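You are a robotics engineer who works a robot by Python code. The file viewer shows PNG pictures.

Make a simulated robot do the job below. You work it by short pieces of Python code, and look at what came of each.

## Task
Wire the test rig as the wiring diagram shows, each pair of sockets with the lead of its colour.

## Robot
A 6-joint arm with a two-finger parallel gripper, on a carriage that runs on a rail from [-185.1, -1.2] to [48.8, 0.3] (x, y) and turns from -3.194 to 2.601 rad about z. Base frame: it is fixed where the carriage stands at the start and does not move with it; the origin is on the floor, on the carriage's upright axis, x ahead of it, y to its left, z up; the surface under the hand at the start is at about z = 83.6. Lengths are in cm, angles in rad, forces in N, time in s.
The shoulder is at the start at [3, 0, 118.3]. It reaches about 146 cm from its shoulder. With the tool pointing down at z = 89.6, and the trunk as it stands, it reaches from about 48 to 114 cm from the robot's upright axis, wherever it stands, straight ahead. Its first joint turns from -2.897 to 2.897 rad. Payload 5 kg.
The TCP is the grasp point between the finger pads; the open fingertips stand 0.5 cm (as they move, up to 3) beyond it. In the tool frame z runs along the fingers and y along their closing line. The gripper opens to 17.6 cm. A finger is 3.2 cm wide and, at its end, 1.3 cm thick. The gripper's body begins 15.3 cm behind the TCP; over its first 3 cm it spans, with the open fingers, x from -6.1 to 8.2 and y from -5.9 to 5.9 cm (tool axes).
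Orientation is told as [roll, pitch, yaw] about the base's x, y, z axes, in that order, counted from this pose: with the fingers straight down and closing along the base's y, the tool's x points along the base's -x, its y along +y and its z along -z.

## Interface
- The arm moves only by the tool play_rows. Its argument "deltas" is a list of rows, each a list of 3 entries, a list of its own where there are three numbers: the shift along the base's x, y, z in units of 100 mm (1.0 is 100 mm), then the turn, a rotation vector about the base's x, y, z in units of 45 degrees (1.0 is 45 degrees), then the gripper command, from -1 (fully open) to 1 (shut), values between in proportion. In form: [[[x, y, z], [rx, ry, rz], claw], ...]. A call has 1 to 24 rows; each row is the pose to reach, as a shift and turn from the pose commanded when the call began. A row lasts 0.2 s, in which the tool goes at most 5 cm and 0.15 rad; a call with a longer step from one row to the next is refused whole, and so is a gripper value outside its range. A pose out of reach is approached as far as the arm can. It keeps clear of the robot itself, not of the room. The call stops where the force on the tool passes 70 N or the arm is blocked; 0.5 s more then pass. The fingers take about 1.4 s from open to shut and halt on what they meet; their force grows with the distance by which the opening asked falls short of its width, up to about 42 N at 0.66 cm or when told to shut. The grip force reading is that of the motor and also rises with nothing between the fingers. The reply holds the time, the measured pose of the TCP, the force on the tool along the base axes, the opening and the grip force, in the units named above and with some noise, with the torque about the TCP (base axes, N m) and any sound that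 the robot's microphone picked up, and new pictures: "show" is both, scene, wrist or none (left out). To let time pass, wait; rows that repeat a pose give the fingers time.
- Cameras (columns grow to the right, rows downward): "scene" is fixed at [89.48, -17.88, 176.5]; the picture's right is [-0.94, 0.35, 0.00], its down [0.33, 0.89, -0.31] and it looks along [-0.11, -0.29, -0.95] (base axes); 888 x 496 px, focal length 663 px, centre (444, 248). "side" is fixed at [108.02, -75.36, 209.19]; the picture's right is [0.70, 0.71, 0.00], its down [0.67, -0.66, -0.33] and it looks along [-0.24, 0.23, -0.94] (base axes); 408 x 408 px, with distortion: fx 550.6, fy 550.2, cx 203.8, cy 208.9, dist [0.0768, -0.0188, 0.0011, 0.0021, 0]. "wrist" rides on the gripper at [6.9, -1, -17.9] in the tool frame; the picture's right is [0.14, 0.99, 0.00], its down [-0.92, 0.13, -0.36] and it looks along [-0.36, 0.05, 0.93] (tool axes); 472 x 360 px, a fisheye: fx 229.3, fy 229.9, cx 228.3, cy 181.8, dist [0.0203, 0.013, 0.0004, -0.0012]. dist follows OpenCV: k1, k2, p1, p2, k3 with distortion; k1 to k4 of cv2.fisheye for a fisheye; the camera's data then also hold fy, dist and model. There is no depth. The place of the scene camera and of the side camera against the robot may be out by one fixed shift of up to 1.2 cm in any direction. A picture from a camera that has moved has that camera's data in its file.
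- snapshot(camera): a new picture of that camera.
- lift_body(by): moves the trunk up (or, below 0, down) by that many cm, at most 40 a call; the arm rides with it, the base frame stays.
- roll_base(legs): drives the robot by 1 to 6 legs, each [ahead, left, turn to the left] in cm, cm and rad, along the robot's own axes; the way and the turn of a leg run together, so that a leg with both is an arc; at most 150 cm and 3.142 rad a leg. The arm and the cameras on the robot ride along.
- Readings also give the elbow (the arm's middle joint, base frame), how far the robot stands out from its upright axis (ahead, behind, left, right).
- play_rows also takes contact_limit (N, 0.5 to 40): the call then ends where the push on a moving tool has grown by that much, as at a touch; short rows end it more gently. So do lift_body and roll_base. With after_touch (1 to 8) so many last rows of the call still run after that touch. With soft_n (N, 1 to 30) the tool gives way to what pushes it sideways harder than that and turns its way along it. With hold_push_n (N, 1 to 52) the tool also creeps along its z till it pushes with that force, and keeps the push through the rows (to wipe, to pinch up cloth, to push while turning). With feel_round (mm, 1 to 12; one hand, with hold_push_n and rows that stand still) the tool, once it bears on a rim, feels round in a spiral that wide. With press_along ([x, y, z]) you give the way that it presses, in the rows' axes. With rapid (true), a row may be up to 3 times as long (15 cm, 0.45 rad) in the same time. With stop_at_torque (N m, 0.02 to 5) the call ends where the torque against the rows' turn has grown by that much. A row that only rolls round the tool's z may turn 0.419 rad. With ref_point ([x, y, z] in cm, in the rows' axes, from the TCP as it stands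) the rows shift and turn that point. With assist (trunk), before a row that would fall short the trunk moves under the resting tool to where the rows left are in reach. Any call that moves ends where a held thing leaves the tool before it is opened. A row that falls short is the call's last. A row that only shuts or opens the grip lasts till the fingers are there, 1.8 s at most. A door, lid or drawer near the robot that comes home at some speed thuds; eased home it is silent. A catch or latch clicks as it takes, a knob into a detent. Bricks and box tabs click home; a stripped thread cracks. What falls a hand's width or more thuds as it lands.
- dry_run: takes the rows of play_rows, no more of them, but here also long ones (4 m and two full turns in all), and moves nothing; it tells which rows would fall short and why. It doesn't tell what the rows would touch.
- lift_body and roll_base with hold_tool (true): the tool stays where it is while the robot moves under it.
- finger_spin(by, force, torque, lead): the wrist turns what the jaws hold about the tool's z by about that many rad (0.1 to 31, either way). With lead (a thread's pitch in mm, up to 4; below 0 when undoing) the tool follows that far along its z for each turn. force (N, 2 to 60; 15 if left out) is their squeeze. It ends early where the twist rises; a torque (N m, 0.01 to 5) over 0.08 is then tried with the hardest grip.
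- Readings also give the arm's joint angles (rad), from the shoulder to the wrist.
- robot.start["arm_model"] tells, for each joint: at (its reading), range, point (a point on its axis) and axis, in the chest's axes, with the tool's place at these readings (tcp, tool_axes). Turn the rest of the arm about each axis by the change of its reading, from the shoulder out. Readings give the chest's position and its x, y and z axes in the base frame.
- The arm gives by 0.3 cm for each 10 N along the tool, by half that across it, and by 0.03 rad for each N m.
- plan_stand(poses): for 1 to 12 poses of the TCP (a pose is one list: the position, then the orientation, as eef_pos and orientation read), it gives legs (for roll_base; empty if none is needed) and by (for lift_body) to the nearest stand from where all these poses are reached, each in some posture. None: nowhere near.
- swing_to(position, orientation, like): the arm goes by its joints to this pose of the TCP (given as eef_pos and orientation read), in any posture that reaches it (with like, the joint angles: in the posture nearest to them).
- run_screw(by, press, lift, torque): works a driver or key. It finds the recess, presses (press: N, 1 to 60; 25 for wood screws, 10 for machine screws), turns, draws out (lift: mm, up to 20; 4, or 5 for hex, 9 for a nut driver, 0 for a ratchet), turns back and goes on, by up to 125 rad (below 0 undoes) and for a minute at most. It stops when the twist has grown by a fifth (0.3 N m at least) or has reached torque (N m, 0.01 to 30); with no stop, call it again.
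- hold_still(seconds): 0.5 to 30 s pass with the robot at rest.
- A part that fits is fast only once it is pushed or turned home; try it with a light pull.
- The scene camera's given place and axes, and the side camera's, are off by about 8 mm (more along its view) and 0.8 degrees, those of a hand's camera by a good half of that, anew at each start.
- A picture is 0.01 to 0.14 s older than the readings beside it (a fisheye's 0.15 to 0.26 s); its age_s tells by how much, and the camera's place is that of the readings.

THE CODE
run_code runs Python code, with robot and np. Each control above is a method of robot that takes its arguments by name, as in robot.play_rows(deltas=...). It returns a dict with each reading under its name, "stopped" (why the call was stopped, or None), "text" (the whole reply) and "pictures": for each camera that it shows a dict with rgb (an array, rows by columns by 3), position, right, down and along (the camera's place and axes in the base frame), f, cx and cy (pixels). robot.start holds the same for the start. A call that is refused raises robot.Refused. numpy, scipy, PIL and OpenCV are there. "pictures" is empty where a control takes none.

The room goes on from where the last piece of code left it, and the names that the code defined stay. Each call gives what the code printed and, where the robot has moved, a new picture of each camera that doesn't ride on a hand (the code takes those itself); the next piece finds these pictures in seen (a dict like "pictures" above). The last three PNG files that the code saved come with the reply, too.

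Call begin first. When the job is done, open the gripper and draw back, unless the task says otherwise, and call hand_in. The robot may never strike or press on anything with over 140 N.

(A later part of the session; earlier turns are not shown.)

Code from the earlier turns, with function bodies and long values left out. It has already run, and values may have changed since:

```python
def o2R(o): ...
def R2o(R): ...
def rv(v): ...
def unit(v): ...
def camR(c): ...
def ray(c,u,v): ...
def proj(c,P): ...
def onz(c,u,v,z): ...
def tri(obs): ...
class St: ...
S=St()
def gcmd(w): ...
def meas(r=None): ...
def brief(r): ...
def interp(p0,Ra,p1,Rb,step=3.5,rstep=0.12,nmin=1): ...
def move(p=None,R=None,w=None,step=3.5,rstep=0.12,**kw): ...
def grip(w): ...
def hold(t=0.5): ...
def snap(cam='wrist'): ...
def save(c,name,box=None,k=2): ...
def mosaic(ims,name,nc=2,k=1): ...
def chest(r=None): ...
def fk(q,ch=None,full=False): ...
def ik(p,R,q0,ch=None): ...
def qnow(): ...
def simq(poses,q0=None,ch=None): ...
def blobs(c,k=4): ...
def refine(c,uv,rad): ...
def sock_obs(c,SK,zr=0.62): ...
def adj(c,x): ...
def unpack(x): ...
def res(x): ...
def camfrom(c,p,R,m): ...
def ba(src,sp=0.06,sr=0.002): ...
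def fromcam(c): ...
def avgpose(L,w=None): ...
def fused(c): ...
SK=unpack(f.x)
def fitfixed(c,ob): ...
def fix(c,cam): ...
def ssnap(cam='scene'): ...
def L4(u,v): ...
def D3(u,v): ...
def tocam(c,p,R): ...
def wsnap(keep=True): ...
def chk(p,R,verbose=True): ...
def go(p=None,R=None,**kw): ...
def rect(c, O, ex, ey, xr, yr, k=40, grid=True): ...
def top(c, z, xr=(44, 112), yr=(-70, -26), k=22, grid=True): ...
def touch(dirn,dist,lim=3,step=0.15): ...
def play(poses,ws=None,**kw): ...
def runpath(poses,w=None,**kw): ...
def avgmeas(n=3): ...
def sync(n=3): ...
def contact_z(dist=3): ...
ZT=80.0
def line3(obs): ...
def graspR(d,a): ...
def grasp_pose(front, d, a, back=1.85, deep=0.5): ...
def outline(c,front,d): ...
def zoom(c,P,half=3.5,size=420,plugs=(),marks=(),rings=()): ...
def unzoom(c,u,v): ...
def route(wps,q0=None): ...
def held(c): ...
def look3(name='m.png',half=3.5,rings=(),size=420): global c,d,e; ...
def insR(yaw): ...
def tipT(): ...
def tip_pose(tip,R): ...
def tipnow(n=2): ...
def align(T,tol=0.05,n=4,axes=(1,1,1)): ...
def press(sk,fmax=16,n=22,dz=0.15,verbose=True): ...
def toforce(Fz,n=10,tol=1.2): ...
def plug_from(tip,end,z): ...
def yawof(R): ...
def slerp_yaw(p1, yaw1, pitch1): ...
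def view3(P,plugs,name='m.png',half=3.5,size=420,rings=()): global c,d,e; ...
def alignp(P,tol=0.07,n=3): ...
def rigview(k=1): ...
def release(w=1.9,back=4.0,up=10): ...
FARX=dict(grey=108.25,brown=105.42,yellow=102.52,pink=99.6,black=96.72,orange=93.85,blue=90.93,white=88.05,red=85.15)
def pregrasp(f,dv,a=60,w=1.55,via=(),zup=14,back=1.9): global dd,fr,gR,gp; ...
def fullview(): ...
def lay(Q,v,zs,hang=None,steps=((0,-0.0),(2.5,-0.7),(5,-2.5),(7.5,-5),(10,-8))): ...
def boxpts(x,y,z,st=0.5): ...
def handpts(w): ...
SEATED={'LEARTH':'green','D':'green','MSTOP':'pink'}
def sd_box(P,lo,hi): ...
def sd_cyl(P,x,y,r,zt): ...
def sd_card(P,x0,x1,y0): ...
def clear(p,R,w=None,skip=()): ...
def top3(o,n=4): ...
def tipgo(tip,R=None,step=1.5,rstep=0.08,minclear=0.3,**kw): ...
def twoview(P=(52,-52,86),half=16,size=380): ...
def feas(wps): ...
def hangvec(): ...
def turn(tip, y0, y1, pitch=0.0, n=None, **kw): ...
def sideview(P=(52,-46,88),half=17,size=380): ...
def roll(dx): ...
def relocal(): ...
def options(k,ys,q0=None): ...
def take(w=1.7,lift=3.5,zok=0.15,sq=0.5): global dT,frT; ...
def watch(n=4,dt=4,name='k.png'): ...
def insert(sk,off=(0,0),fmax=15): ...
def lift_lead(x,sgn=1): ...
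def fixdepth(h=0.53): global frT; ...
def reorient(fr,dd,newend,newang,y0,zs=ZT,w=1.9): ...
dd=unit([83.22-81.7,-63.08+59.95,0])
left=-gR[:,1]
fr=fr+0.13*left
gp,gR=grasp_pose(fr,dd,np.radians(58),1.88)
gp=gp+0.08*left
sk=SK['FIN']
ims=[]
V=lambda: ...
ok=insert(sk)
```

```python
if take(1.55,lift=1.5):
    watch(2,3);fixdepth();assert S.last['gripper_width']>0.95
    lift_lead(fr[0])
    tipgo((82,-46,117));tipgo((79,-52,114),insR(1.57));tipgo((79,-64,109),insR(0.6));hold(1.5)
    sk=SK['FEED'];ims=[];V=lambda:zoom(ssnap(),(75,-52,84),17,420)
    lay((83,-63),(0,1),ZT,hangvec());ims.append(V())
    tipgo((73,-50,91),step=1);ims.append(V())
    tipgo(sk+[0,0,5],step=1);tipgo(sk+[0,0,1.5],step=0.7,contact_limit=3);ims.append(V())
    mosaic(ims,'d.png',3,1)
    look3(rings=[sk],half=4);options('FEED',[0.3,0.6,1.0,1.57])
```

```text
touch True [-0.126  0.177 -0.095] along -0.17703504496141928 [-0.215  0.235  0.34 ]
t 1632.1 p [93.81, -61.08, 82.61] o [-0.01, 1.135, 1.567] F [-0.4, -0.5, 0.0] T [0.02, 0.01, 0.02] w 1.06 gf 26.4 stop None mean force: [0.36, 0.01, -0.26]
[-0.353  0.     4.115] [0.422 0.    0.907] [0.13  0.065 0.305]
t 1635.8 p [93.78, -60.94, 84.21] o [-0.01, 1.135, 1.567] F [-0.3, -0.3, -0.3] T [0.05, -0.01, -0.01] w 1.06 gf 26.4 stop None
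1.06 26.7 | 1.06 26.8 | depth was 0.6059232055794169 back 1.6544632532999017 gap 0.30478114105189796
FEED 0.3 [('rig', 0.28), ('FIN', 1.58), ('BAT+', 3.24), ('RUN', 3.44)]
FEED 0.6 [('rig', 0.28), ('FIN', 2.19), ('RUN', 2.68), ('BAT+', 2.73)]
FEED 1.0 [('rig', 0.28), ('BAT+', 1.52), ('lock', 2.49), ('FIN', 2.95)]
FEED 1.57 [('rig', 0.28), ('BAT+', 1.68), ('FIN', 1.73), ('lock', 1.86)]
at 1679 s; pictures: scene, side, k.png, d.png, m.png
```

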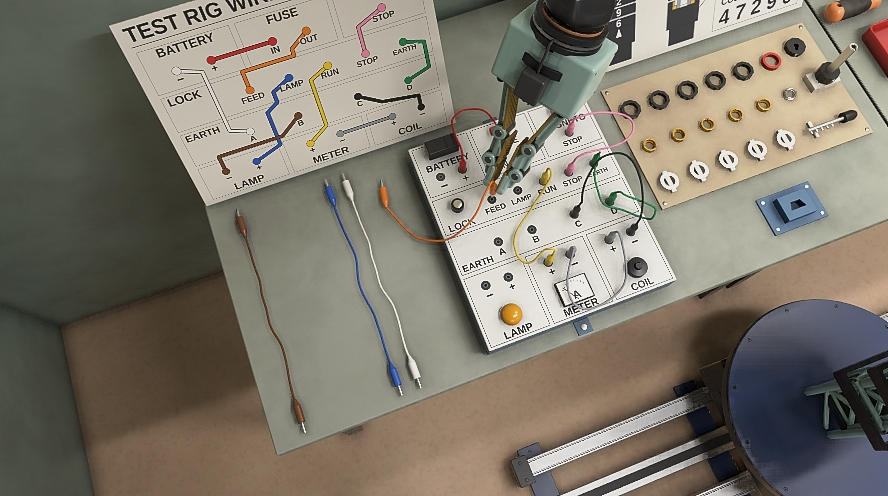

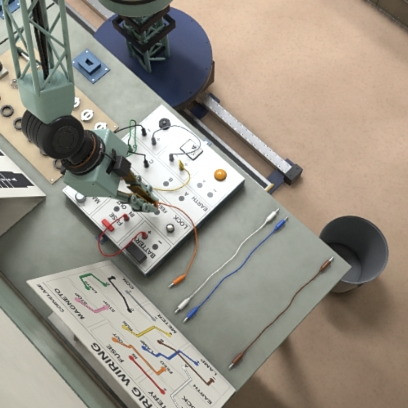

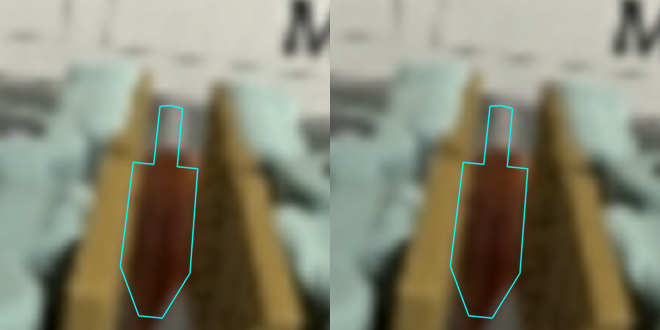

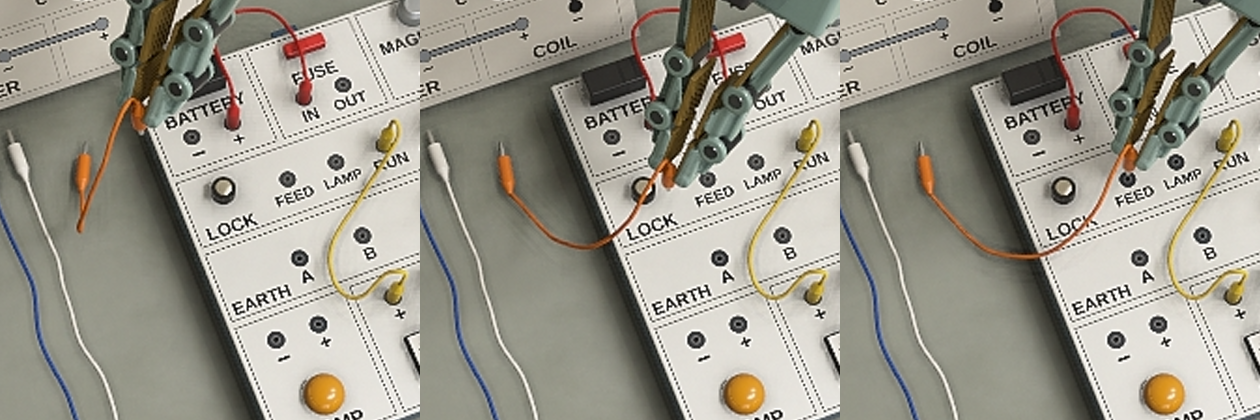

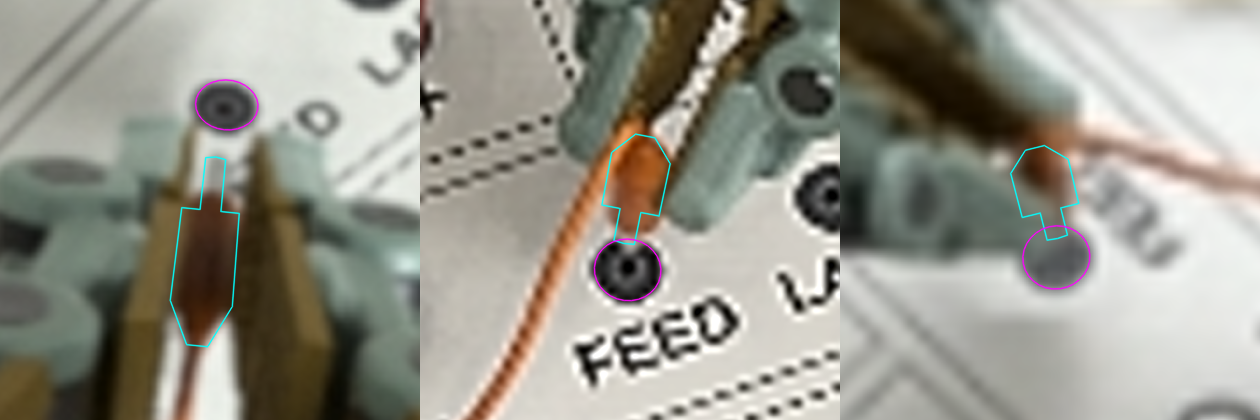

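```python
ok=insert(sk)
look3('i.png',rings=[sk],half=3)
if ok:
    release(1.7);SEATED['FEED']='orange'
    d=ssnap();e=ssnap('side');save(np.hstack([top(k,80.55,(76,90),(-67,-53),45) for k in (d,e)]),'t.png',k=1)
```

```text
aligned [ 0.136 -0.088 -0.   ] [-0.002 -0.002 -1.   ] [-0.14  0.03 -0.1 ]
touch False [-0.006 -0.052 -0.879] [1.52  2.68  2.055]
[[ 0.   -0.02 -0.97 -2.22  1.52  1.74]
 [-0.06 -0.03 -1.47 -0.94 -0.72  6.17]
 [-0.04 -0.02 -1.6  -1.43 -0.39  9.39]
 [-0.03 -0.03 -1.6   0.8  -0.06 11.63]
 [ 0.   -0.02 -1.63  2.18  0.38 17.3 ]]
snap at -1.4652333465059826 torque [ 0.15 -0.38] if all on plug [ 0.214 -0.381] w 1.0
t 1715.3 p [63.68, -55.2, 101.3] o [-0.001, -0.433, 0.601] F [0.2, 0.3, -0.8] T [0.0, 0.01, -0.04] w 1.69 gf 0.0 stop None
at 1715 s; pictures: scene, side, i.png, t.png
```

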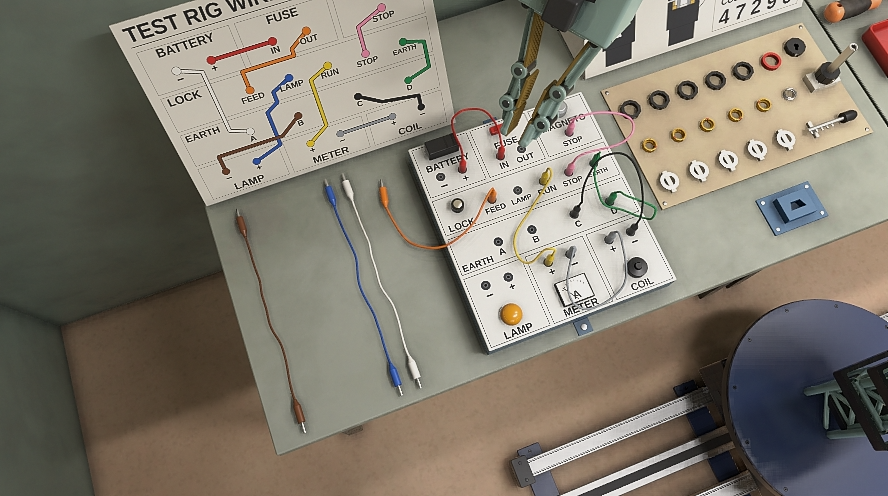

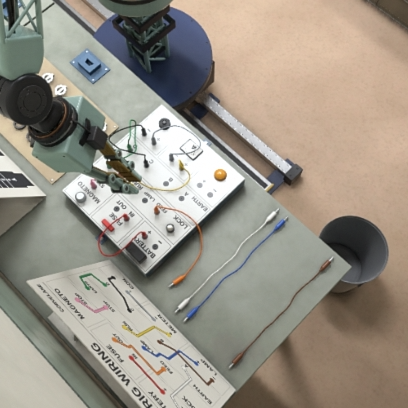

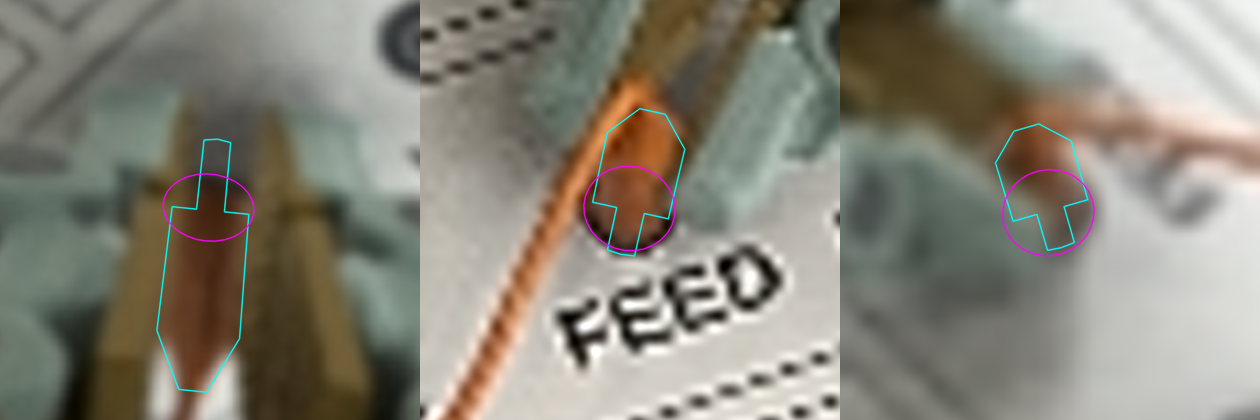

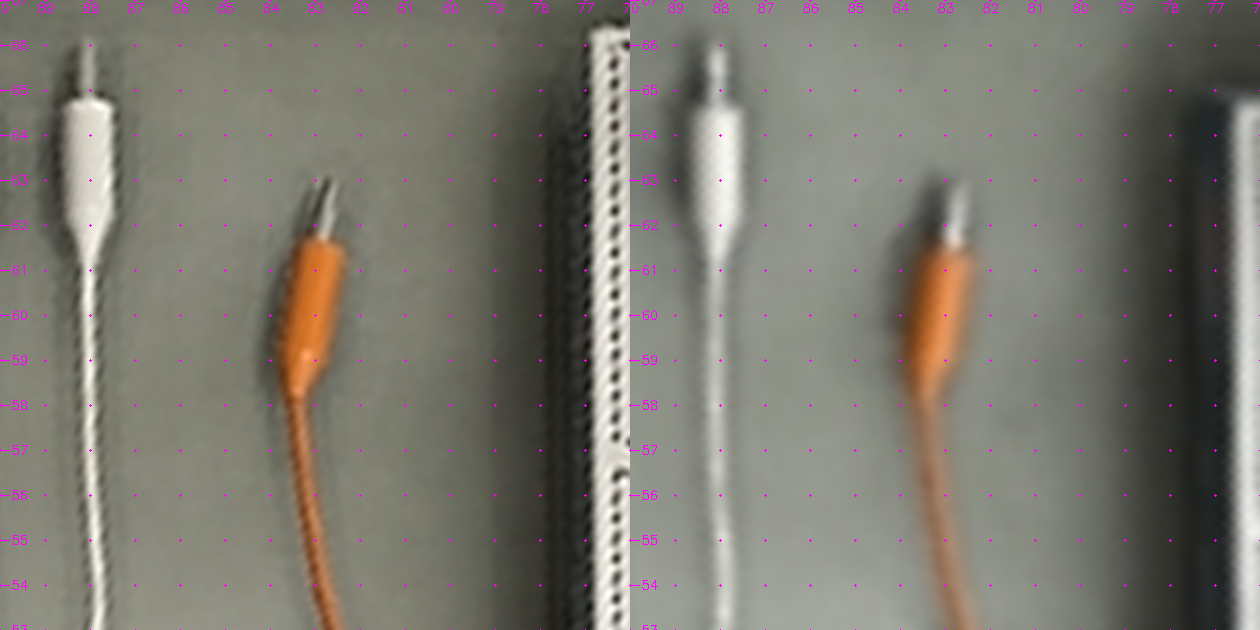

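```python
fr=np.array([82.85,-61.52,80.55]);dd=unit([82.85-83.48,-61.52+58.15,0])
print(top3(clear(*grasp_pose(fr,dd,np.radians(62),1.78),1.6)))
pregrasp(fr,dd,a=62,back=1.78,w=1.6,via=[((76,-54,104),o2R((0,0.2,1.1)))])
```

```text
[('rig', 2.72), ('rig_body', 4.24), ('table_body', 4.84), ('lock', 6.18)]
[0.    1.082 1.386] [ 0.327  1.216  1.392 -1.424  1.083 -0.607] 0.84263 0.15315100891272415
at 1726 s; pictures: scene, side, m.png
```

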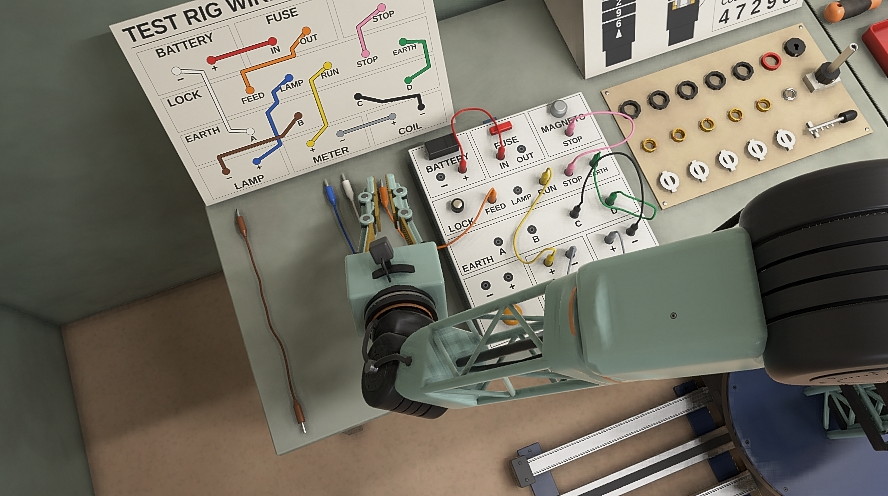

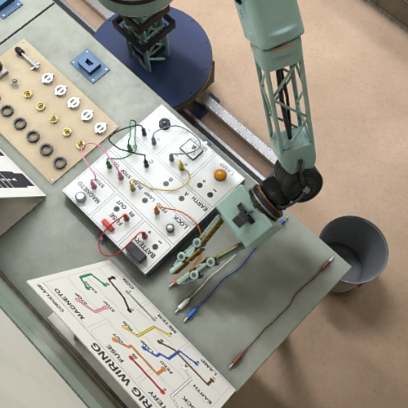

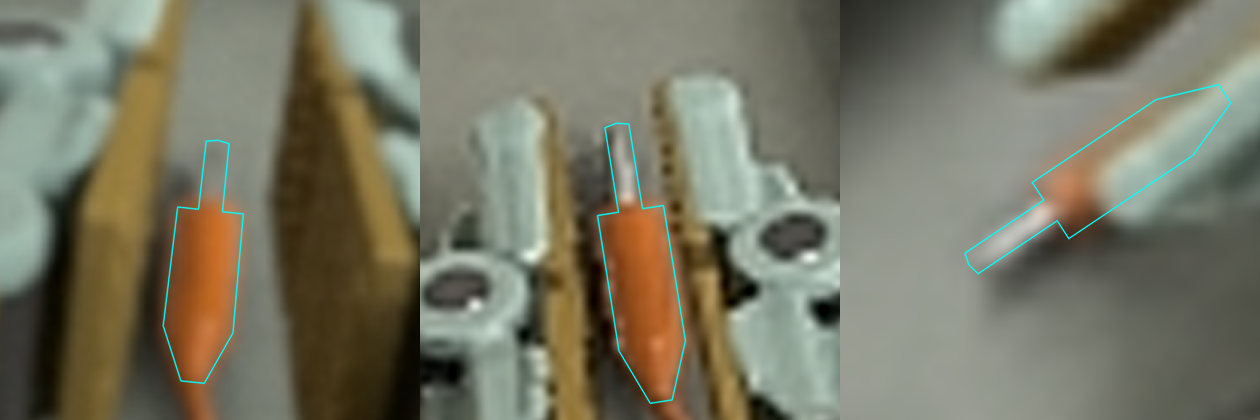

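```python
if take(1.6,lift=1.6):
    watch(2,3);fixdepth();assert S.last['gripper_width']>0.95
    sk=SK['FOUT'];ims=[];V=lambda:sideview((65,-58,88),15,380)
    tipgo((82,-60,90),step=1.2,contact_limit=3)
    tipgo((76,-56,97),o2R((0,0.5,1.39)),contact_limit=3)
    turn((68.5,-54,102.5),1.39,-1.8,contact_limit=3)
    tipgo((66,-61,102.5),insR(-1.8),contact_limit=3);ims.append(V())
    tipgo((63,-70,96),contact_limit=3);ims.append(V())
    tipgo((60,-69,90),contact_limit=3);ims.append(V())
    tipgo(sk+[0,-1,5],insR(-1.5),step=1,contact_limit=3);ims.append(V())
    tipgo(sk+[0,0,1.5],step=0.8,contact_limit=3);ims.append(V())
    mosaic(ims,'d.png',5,1)
    look3(rings=[sk],half=4);options('FOUT',[-1.3,-1.5,-1.7])
```

```text
touch True [-0.18   0.007 -0.123] along 0.0263779277401085 [0.28  0.09  0.225]
t 1738.5 p [83.32, -58.04, 82.72] o [0.0, 1.08, 1.385] F [-0.1, 0.6, 0.5] T [0.01, -0.01, -0.03] w 1.0 gf 26.2 stop None mean force: [0.0, -0.12, -0.27]
[-0.215  0.     4.124] [0.471 0.    0.882] [0.075 0.15  0.04 ]
t 1742.3 p [83.48, -58.16, 84.25] o [-0.004, 1.079, 1.387] F [0.1, 0.1, -1.1] T [0.0, 0.0, -0.01] w 1.0 gf 26.0 stop None
1.0 26.1 | 1.0 26.1 | depth was 0.6311859729064865 back 1.7587977454250467 gap 0.25122472230955273
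FOUT -1.3 [('rig', 0.23), ('FIN', 0.83), ('RUN', 1.61), ('LSTOP', 2.5)]
FOUT -1.5 [('rig', 0.23), ('FIN', 0.72), ('RUN', 1.63), ('LSTOP', 2.1)]
FOUT -1.7 [('rig', 0.23), ('FIN', 0.3), ('RUN', 1.29), ('LSTOP', 2.41)]
at 1786 s; pictures: scene, side, k.png, d.png, m.png
```

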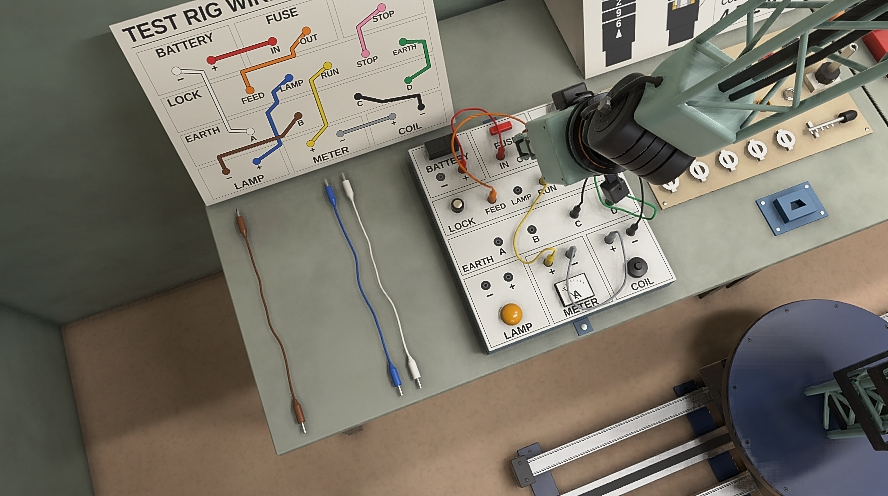

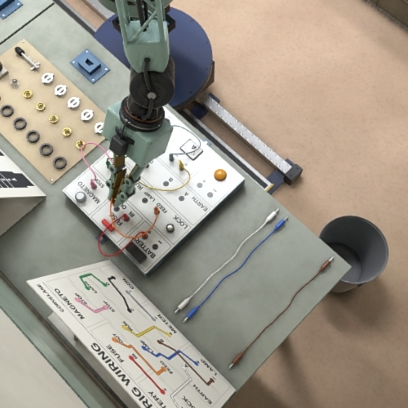

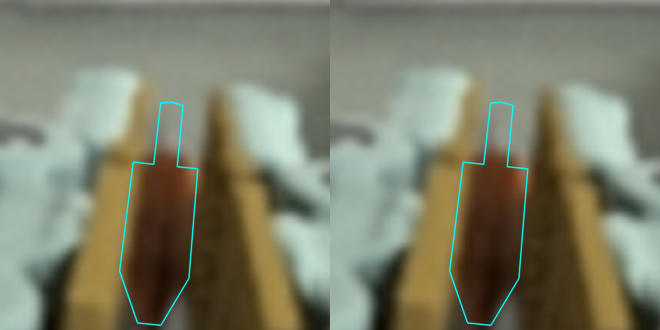

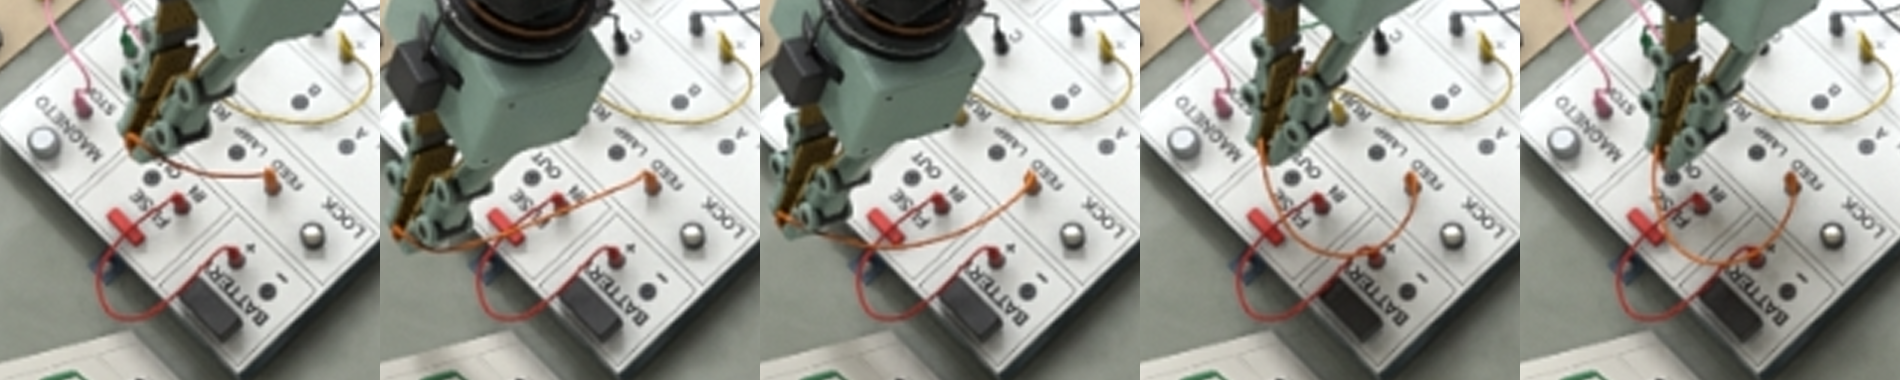

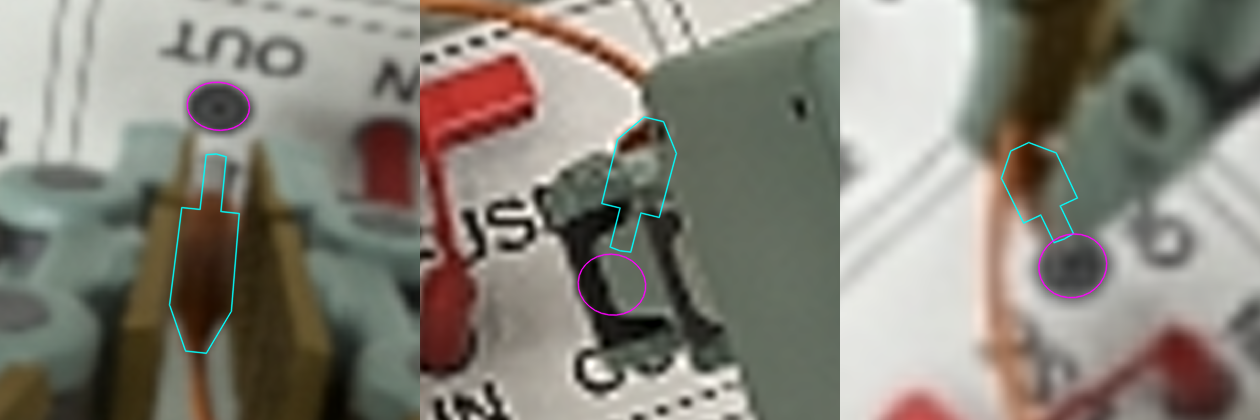

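```python
ok=insert(sk)
look3('i.png',rings=[sk],half=3)
if ok:
    release(1.6);SEATED['FOUT']='orange'
    pregrasp((FARX['brown']+0.08,-64.62,80.55),(0.003,-1,0),a=66,back=1.55,w=1.7,via=[((70,-50,105),o2R((0,0,-1.0))),((76,-48,105),o2R((0,0.3,0.3))),((84,-48,102),o2R((0,0.5,1.57)))])
```

```text
aligned [-0.07   0.034  0.   ] [ 0.001  0.006 -1.   ] [-0.005 -0.025  0.13 ]
touch False [-0.02  -0.048 -0.697] [-0.085 -0.265  2.   ]
SOUND heard snap
[[-0.04  0.08 -0.85 -0.7  -0.71  3.03]
 [-0.01 -0.   -1.35  0.62 -1.49  6.68]
 [-0.03  0.02 -1.57 -0.57 -1.31  8.53]
 [-0.02 -0.03 -1.57 -1.07 -1.05 13.56]
 [-0.01 -0.02 -1.57 -1.12  1.39 15.95]]
snap at -1.6081286294891726 torque [-0.293  0.062] if all on plug [-0.298  0.016] w 1.0
t 1821.3 p [59.93, -53.68, 101.37] o [0.003, -0.49, -1.503] F [0.4, 0.0, 1.3] T [-0.02, 0.03, -0.01] w 1.6 gf 0.1 stop None
[0.    1.152 1.574] [ 0.291  1.489  0.682 -1.362  1.104 -1.084] 0.5326300000000002 0.384242004576119
at 1837 s; pictures: scene, side, i.png, m.png
```

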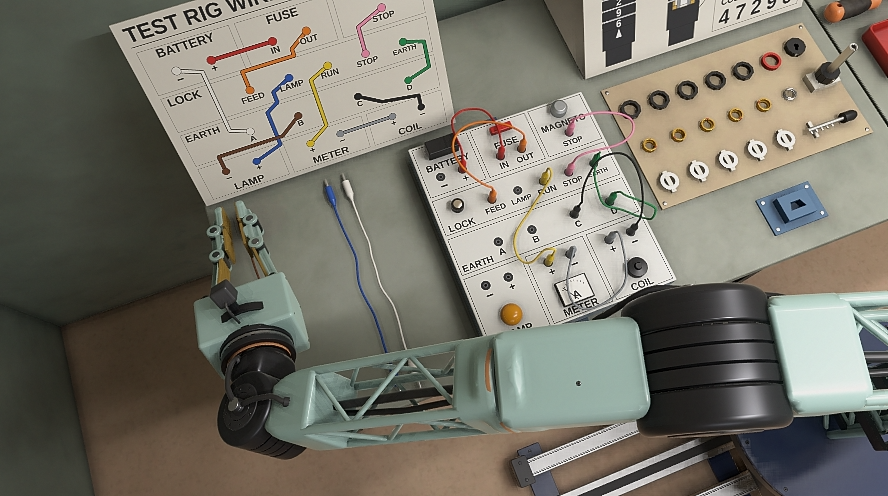

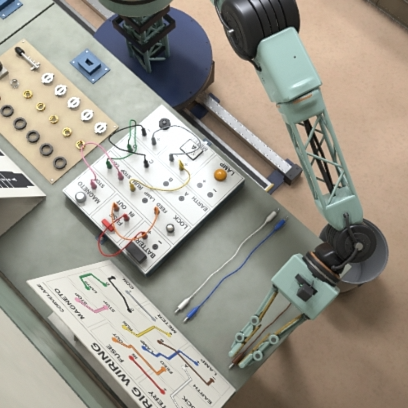

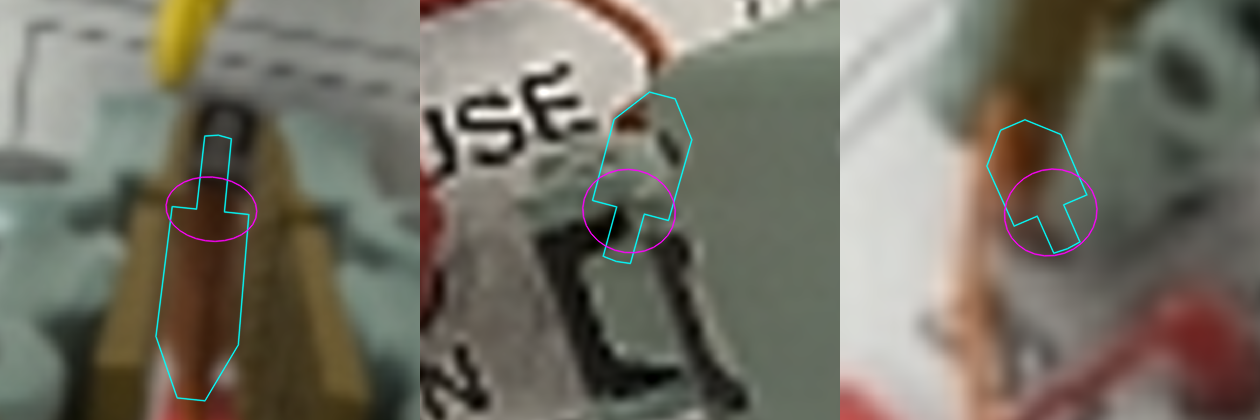

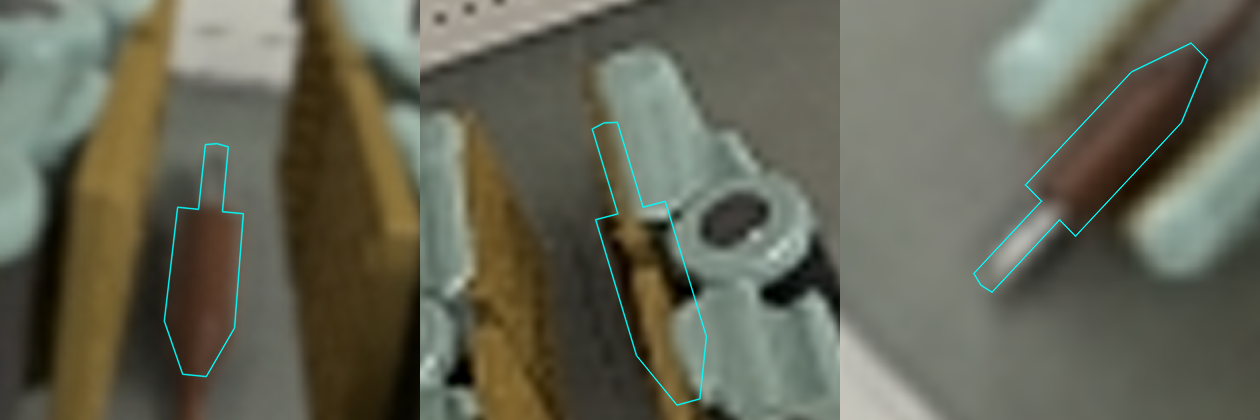

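```python
if take(1.7,lift=1.5):
    watch(2,4);fixdepth();assert S.last['gripper_width']>0.95
    lift_lead(fr[0]-0.5)
    tipgo((82,-46,117));tipgo((79,-50,114),insR(1.57));tipgo((79,-57,109),insR(0.45));hold(1.5)
    sk=SK['B'];ims=[];V=lambda:zoom(ssnap(),(73,-48,84),17,420)
    lay((83,-55.5),(0,1),ZT,hangvec());ims.append(V())
    tipgo((71,-44,92),step=1);ims.append(V())
    tipgo(sk+[0,0,5],insR(0.25),step=1);tipgo(sk+[0,0,1.5],step=0.7,contact_limit=3);ims.append(V())
    mosaic(ims,'d.png',3,1)
    look3(rings=[sk],half=4);options('B',[0.0,0.25,0.5,1.0,1.57])
```

```text
touch True [-0.064  0.059 -0.171] along -0.05928037833808286 [-0.17   0.015  0.57 ]
t 1846.2 p [105.42, -61.14, 82.59] o [0.008, 1.149, 1.58] F [-0.5, -1.1, -0.2] T [-0.01, 0.01, 0.0] w 1.05 gf 26.5 stop None mean force: [-0.62, -0.1, 0.11]
[-0.35   0.     4.068] [0.409 0.    0.913] [0.015 0.175 0.135]
t 1850.2 p [105.61, -61.2, 84.03] o [0.007, 1.149, 1.58] F [1.0, -0.1, 0.5] T [0.03, -0.01, 0.02] w 1.05 gf 26.3 stop None
1.05 25.8 | 1.05 26.2 | depth was 0.6513711036659653 back 1.6042743356976759 gap 0.29633020205538274
B 0.0 [('rig', 0.27), ('MET-', 1.65), ('MET+', 2.0), ('C', 2.59)]
B 0.25 [('rig', 0.27), ('C', 2.19), ('RUN', 2.33), ('MET-', 2.47)]
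B 0.5 [('rig', 0.27), ('C', 1.61), ('RUN', 2.74), ('MET+', 2.93)]
B 1.0 [('rig', 0.27), ('C', 1.89), ('FEED', 2.8), ('RUN', 3.62)]
B 1.57 [('rig', 0.27), ('FEED', 2.08), ('RUN', 2.36), ('C', 3.31)]
at 1895 s; pictures: scene, side, k.png, d.png, m.png
```

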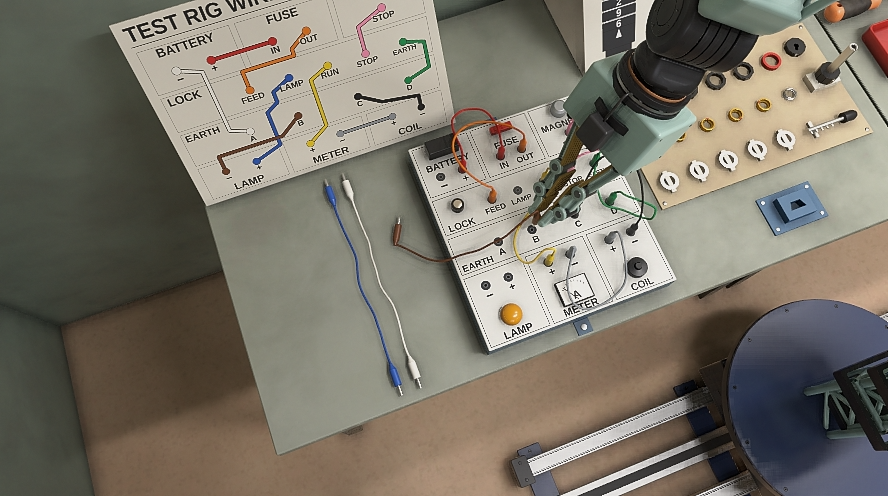

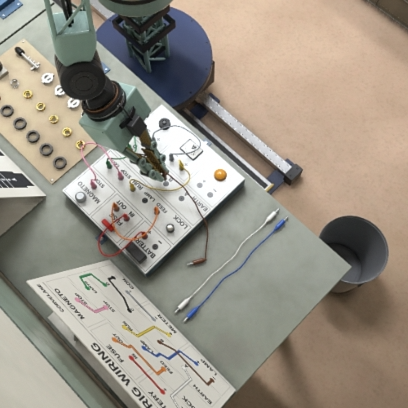

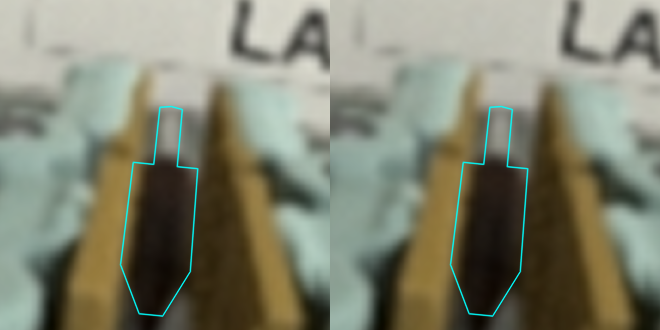

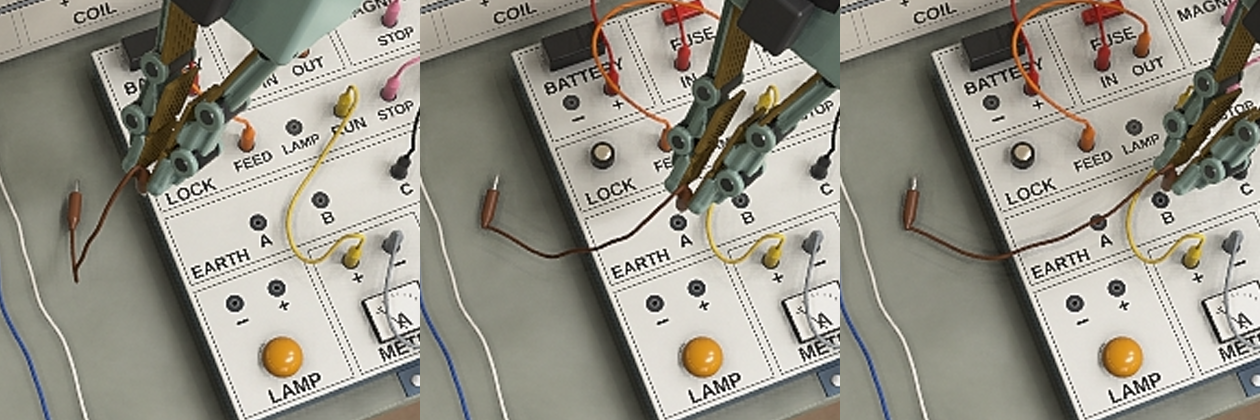

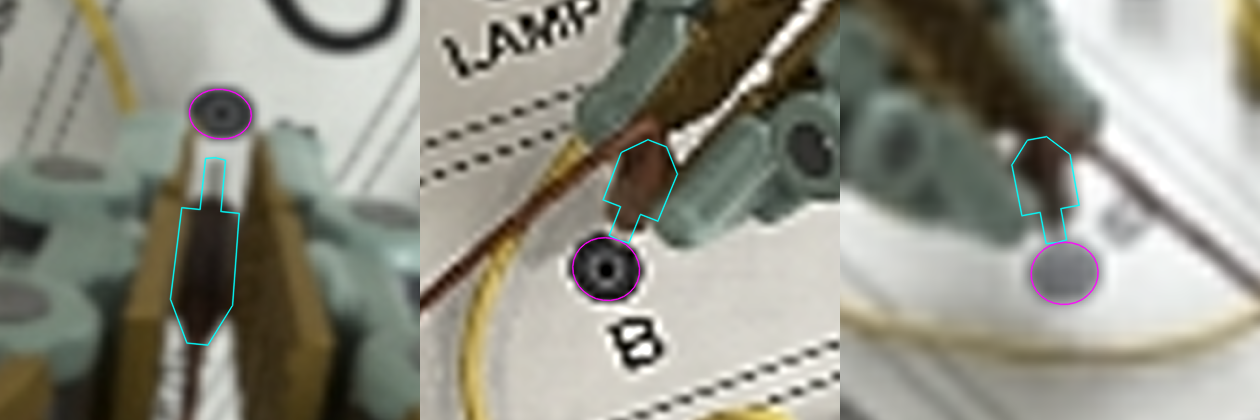

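```python
tipgo(sk+[0,0,1.5],insR(0.02),contact_limit=3);print(S.last['joint angles'])
ok=insert(sk)
look3('i.png',rings=[sk],half=3)
if ok:
    release(1.6);SEATED['B']='brown'
    d=ssnap();e=ssnap('side');save(np.hstack([top(k,80.55,(76,90),(-59,-45),45) for k in (d,e)]),'t.png',k=1)
```

```text
[0.798, 0.717, 0.0, 2.126, 1.574, 0.304, -2.351]
aligned [0.017 0.059 0.   ] [ 0.001 -0.002 -1.   ] [-0.035  0.05  -0.115]
touch True [-0.007 -0.029 -0.733] [-0.35 -0.9  -0.78]
SOUND heard snap
[[ 0.09 -0.02 -0.64 -1.43 -2.26  1.98]
 [ 0.06  0.   -1.28 -0.24  0.31  6.86]
 [ 0.01 -0.03 -1.77 -0.23  0.71  6.39]
 [ 0.05 -0.03 -1.76 -0.39  0.57  9.28]
 [ 0.02 -0.04 -1.79 -0.16  3.01 15.09]]
snap at -1.7670471912167471 torque [ 0.06  -0.315] if all on plug [ 0.111 -0.297] w 1.0
t 1930.9 p [59.19, -45.99, 101.24] o [0.002, -0.424, 0.021] F [0.7, -0.1, 0.3] T [0.0, 0.02, 0.0] w 1.59 gf 0.1 stop None
at 1931 s; pictures: scene, side, i.png, t.png
```

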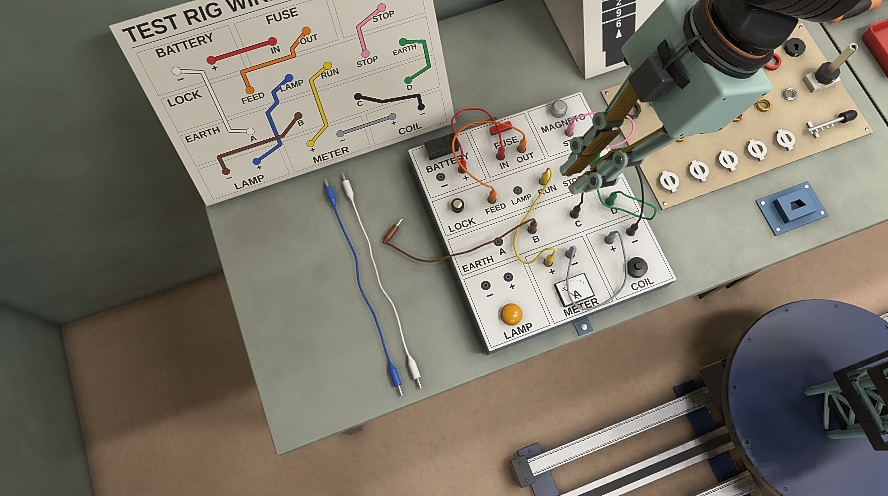

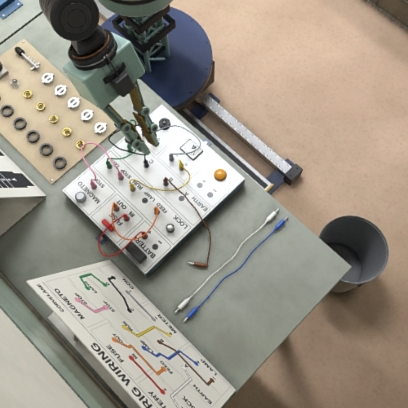

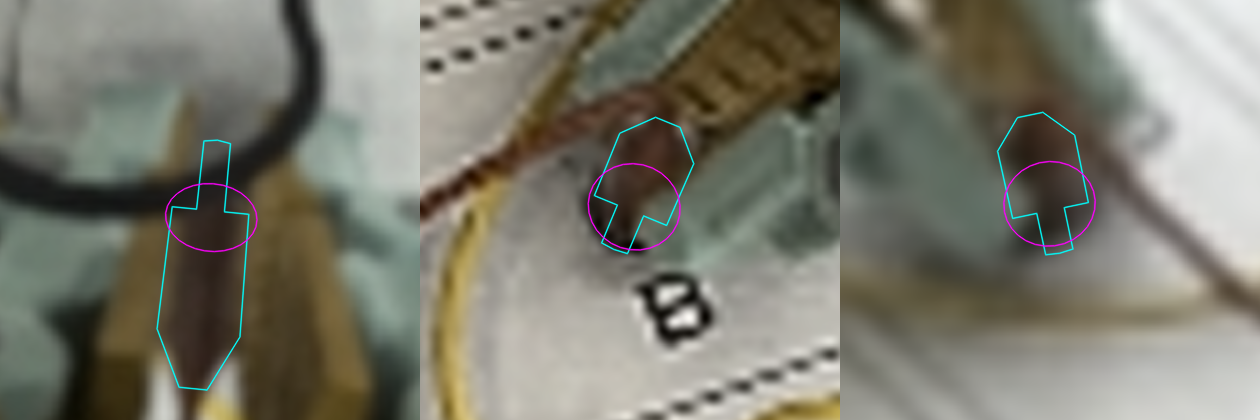

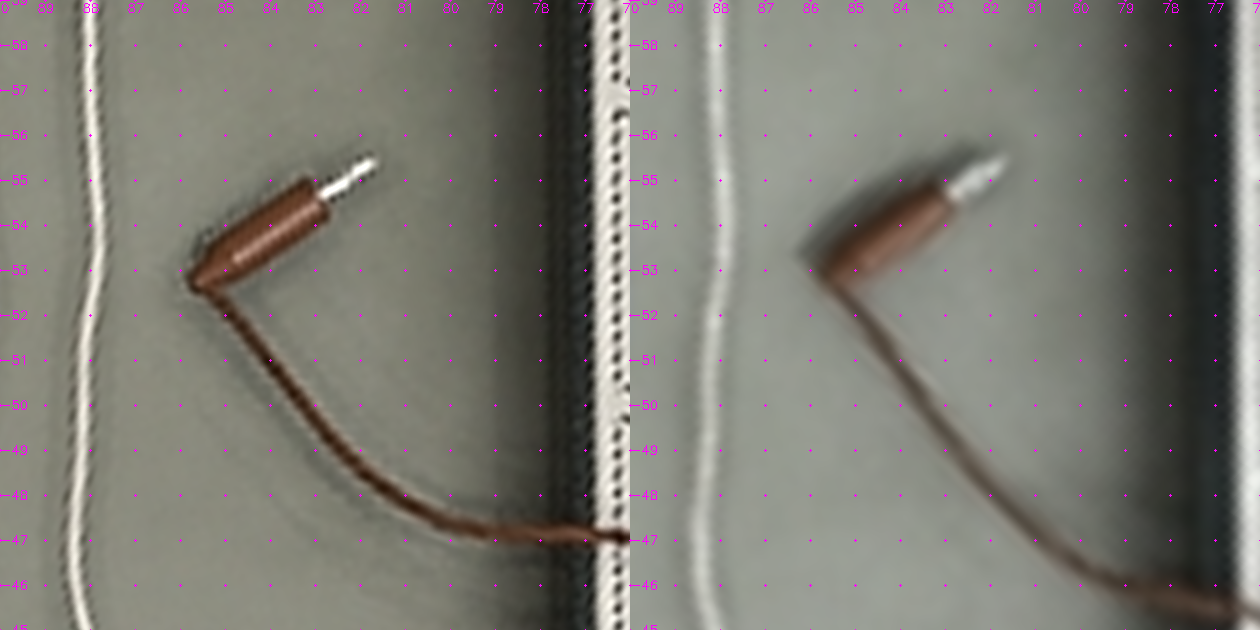

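```python
fr=np.array([82.95,-54.62,80.55]);dd=unit([82.95-85.75,-54.62+52.68,0])
go((66,-48,104),o2R((0,0,0.6)))
reorient(fr+dd*0.15,dd,(84.6,-53.5),-95,np.arctan2(-dd[1],-dd[0]))
go((70,-46,104),o2R((0,0,1.0)))
d=ssnap();e=ssnap('side');save(np.hstack([top(k,80.55,(76,90),(-62,-48),45) for k in (d,e)]),'t.png',k=1)
```

```text
[('rig', 2.98), ('lock', 5.76), ('battery', 10.53), ('card', 10.98)] [('rig', 3.22), ('lock', 6.37), ('battery', 7.81), ('BAT+', 9.65)]
t 1948.3 p [83.88, -53.86, 83.26] o [0.003, -0.006, 0.608] F [-0.6, 0.2, -0.5] T [-0.01, 0.01, -0.01] w 1.87 gf 0.1 stop None
t 1948.9 p [83.87, -53.86, 83.27] o [0.003, -0.006, 0.608] F [-0.2, -0.7, 0.5] T [0.04, -0.01, 0.05] w 1.02 gf 15.0 stop None mean force: [-0.23, 0.03, 0.15]
at 1961 s; pictures: scene, side, t.png
```

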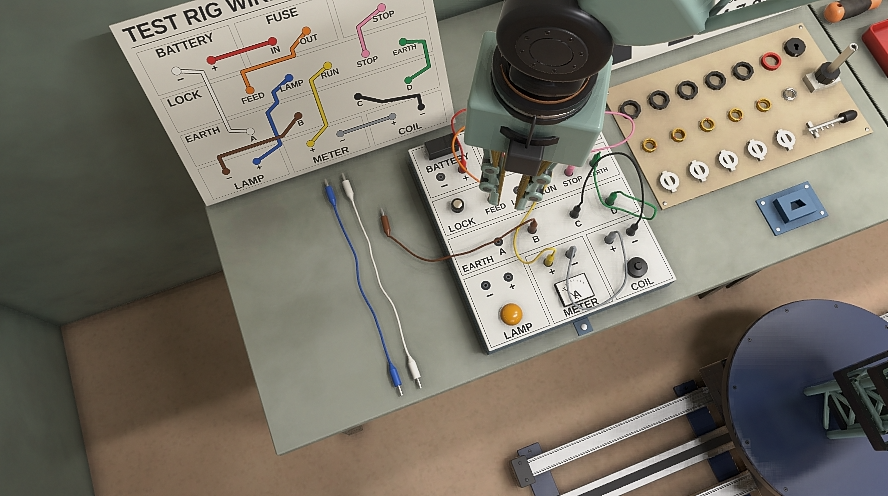

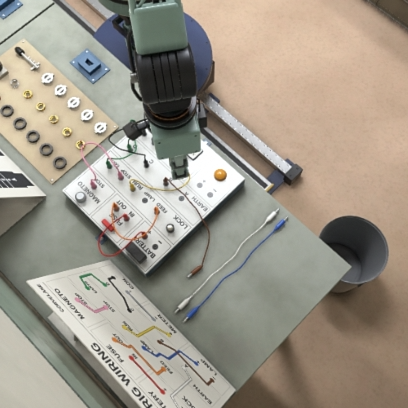

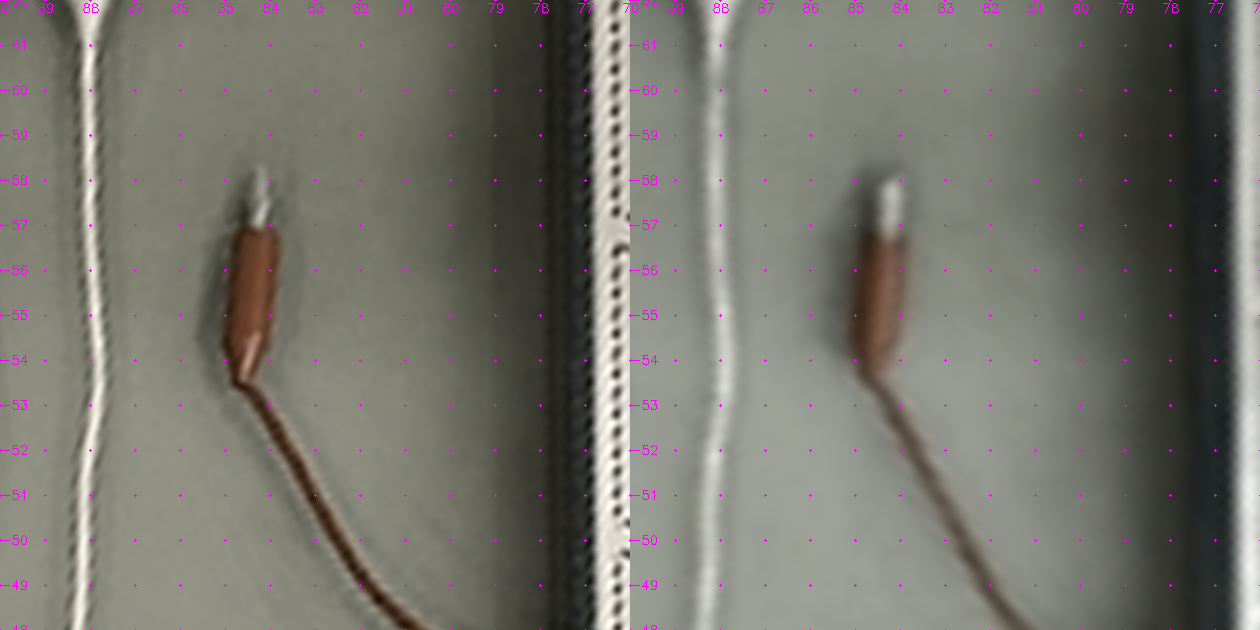

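```python
fr=np.array([84.3,-56.84,80.55]);dd=unit([84.3-84.68,-56.84+53.45,0])
print(top3(clear(*grasp_pose(fr,dd,np.radians(63),1.72),1.6)))
pregrasp(fr,dd,a=63,back=1.72,w=1.6,via=[((78,-52,104),o2R((0,0.3,1.3)))])
```

```text
[('rig', 3.85), ('rig_body', 4.06), ('table_body', 4.52), ('lock', 6.57)]
[-0.     1.1    1.459] [ 0.274  1.201  1.462 -1.48   1.081 -0.541] 0.8588666471334669 0.1720611374555232
at 1970 s; pictures: scene, side, m.png
```

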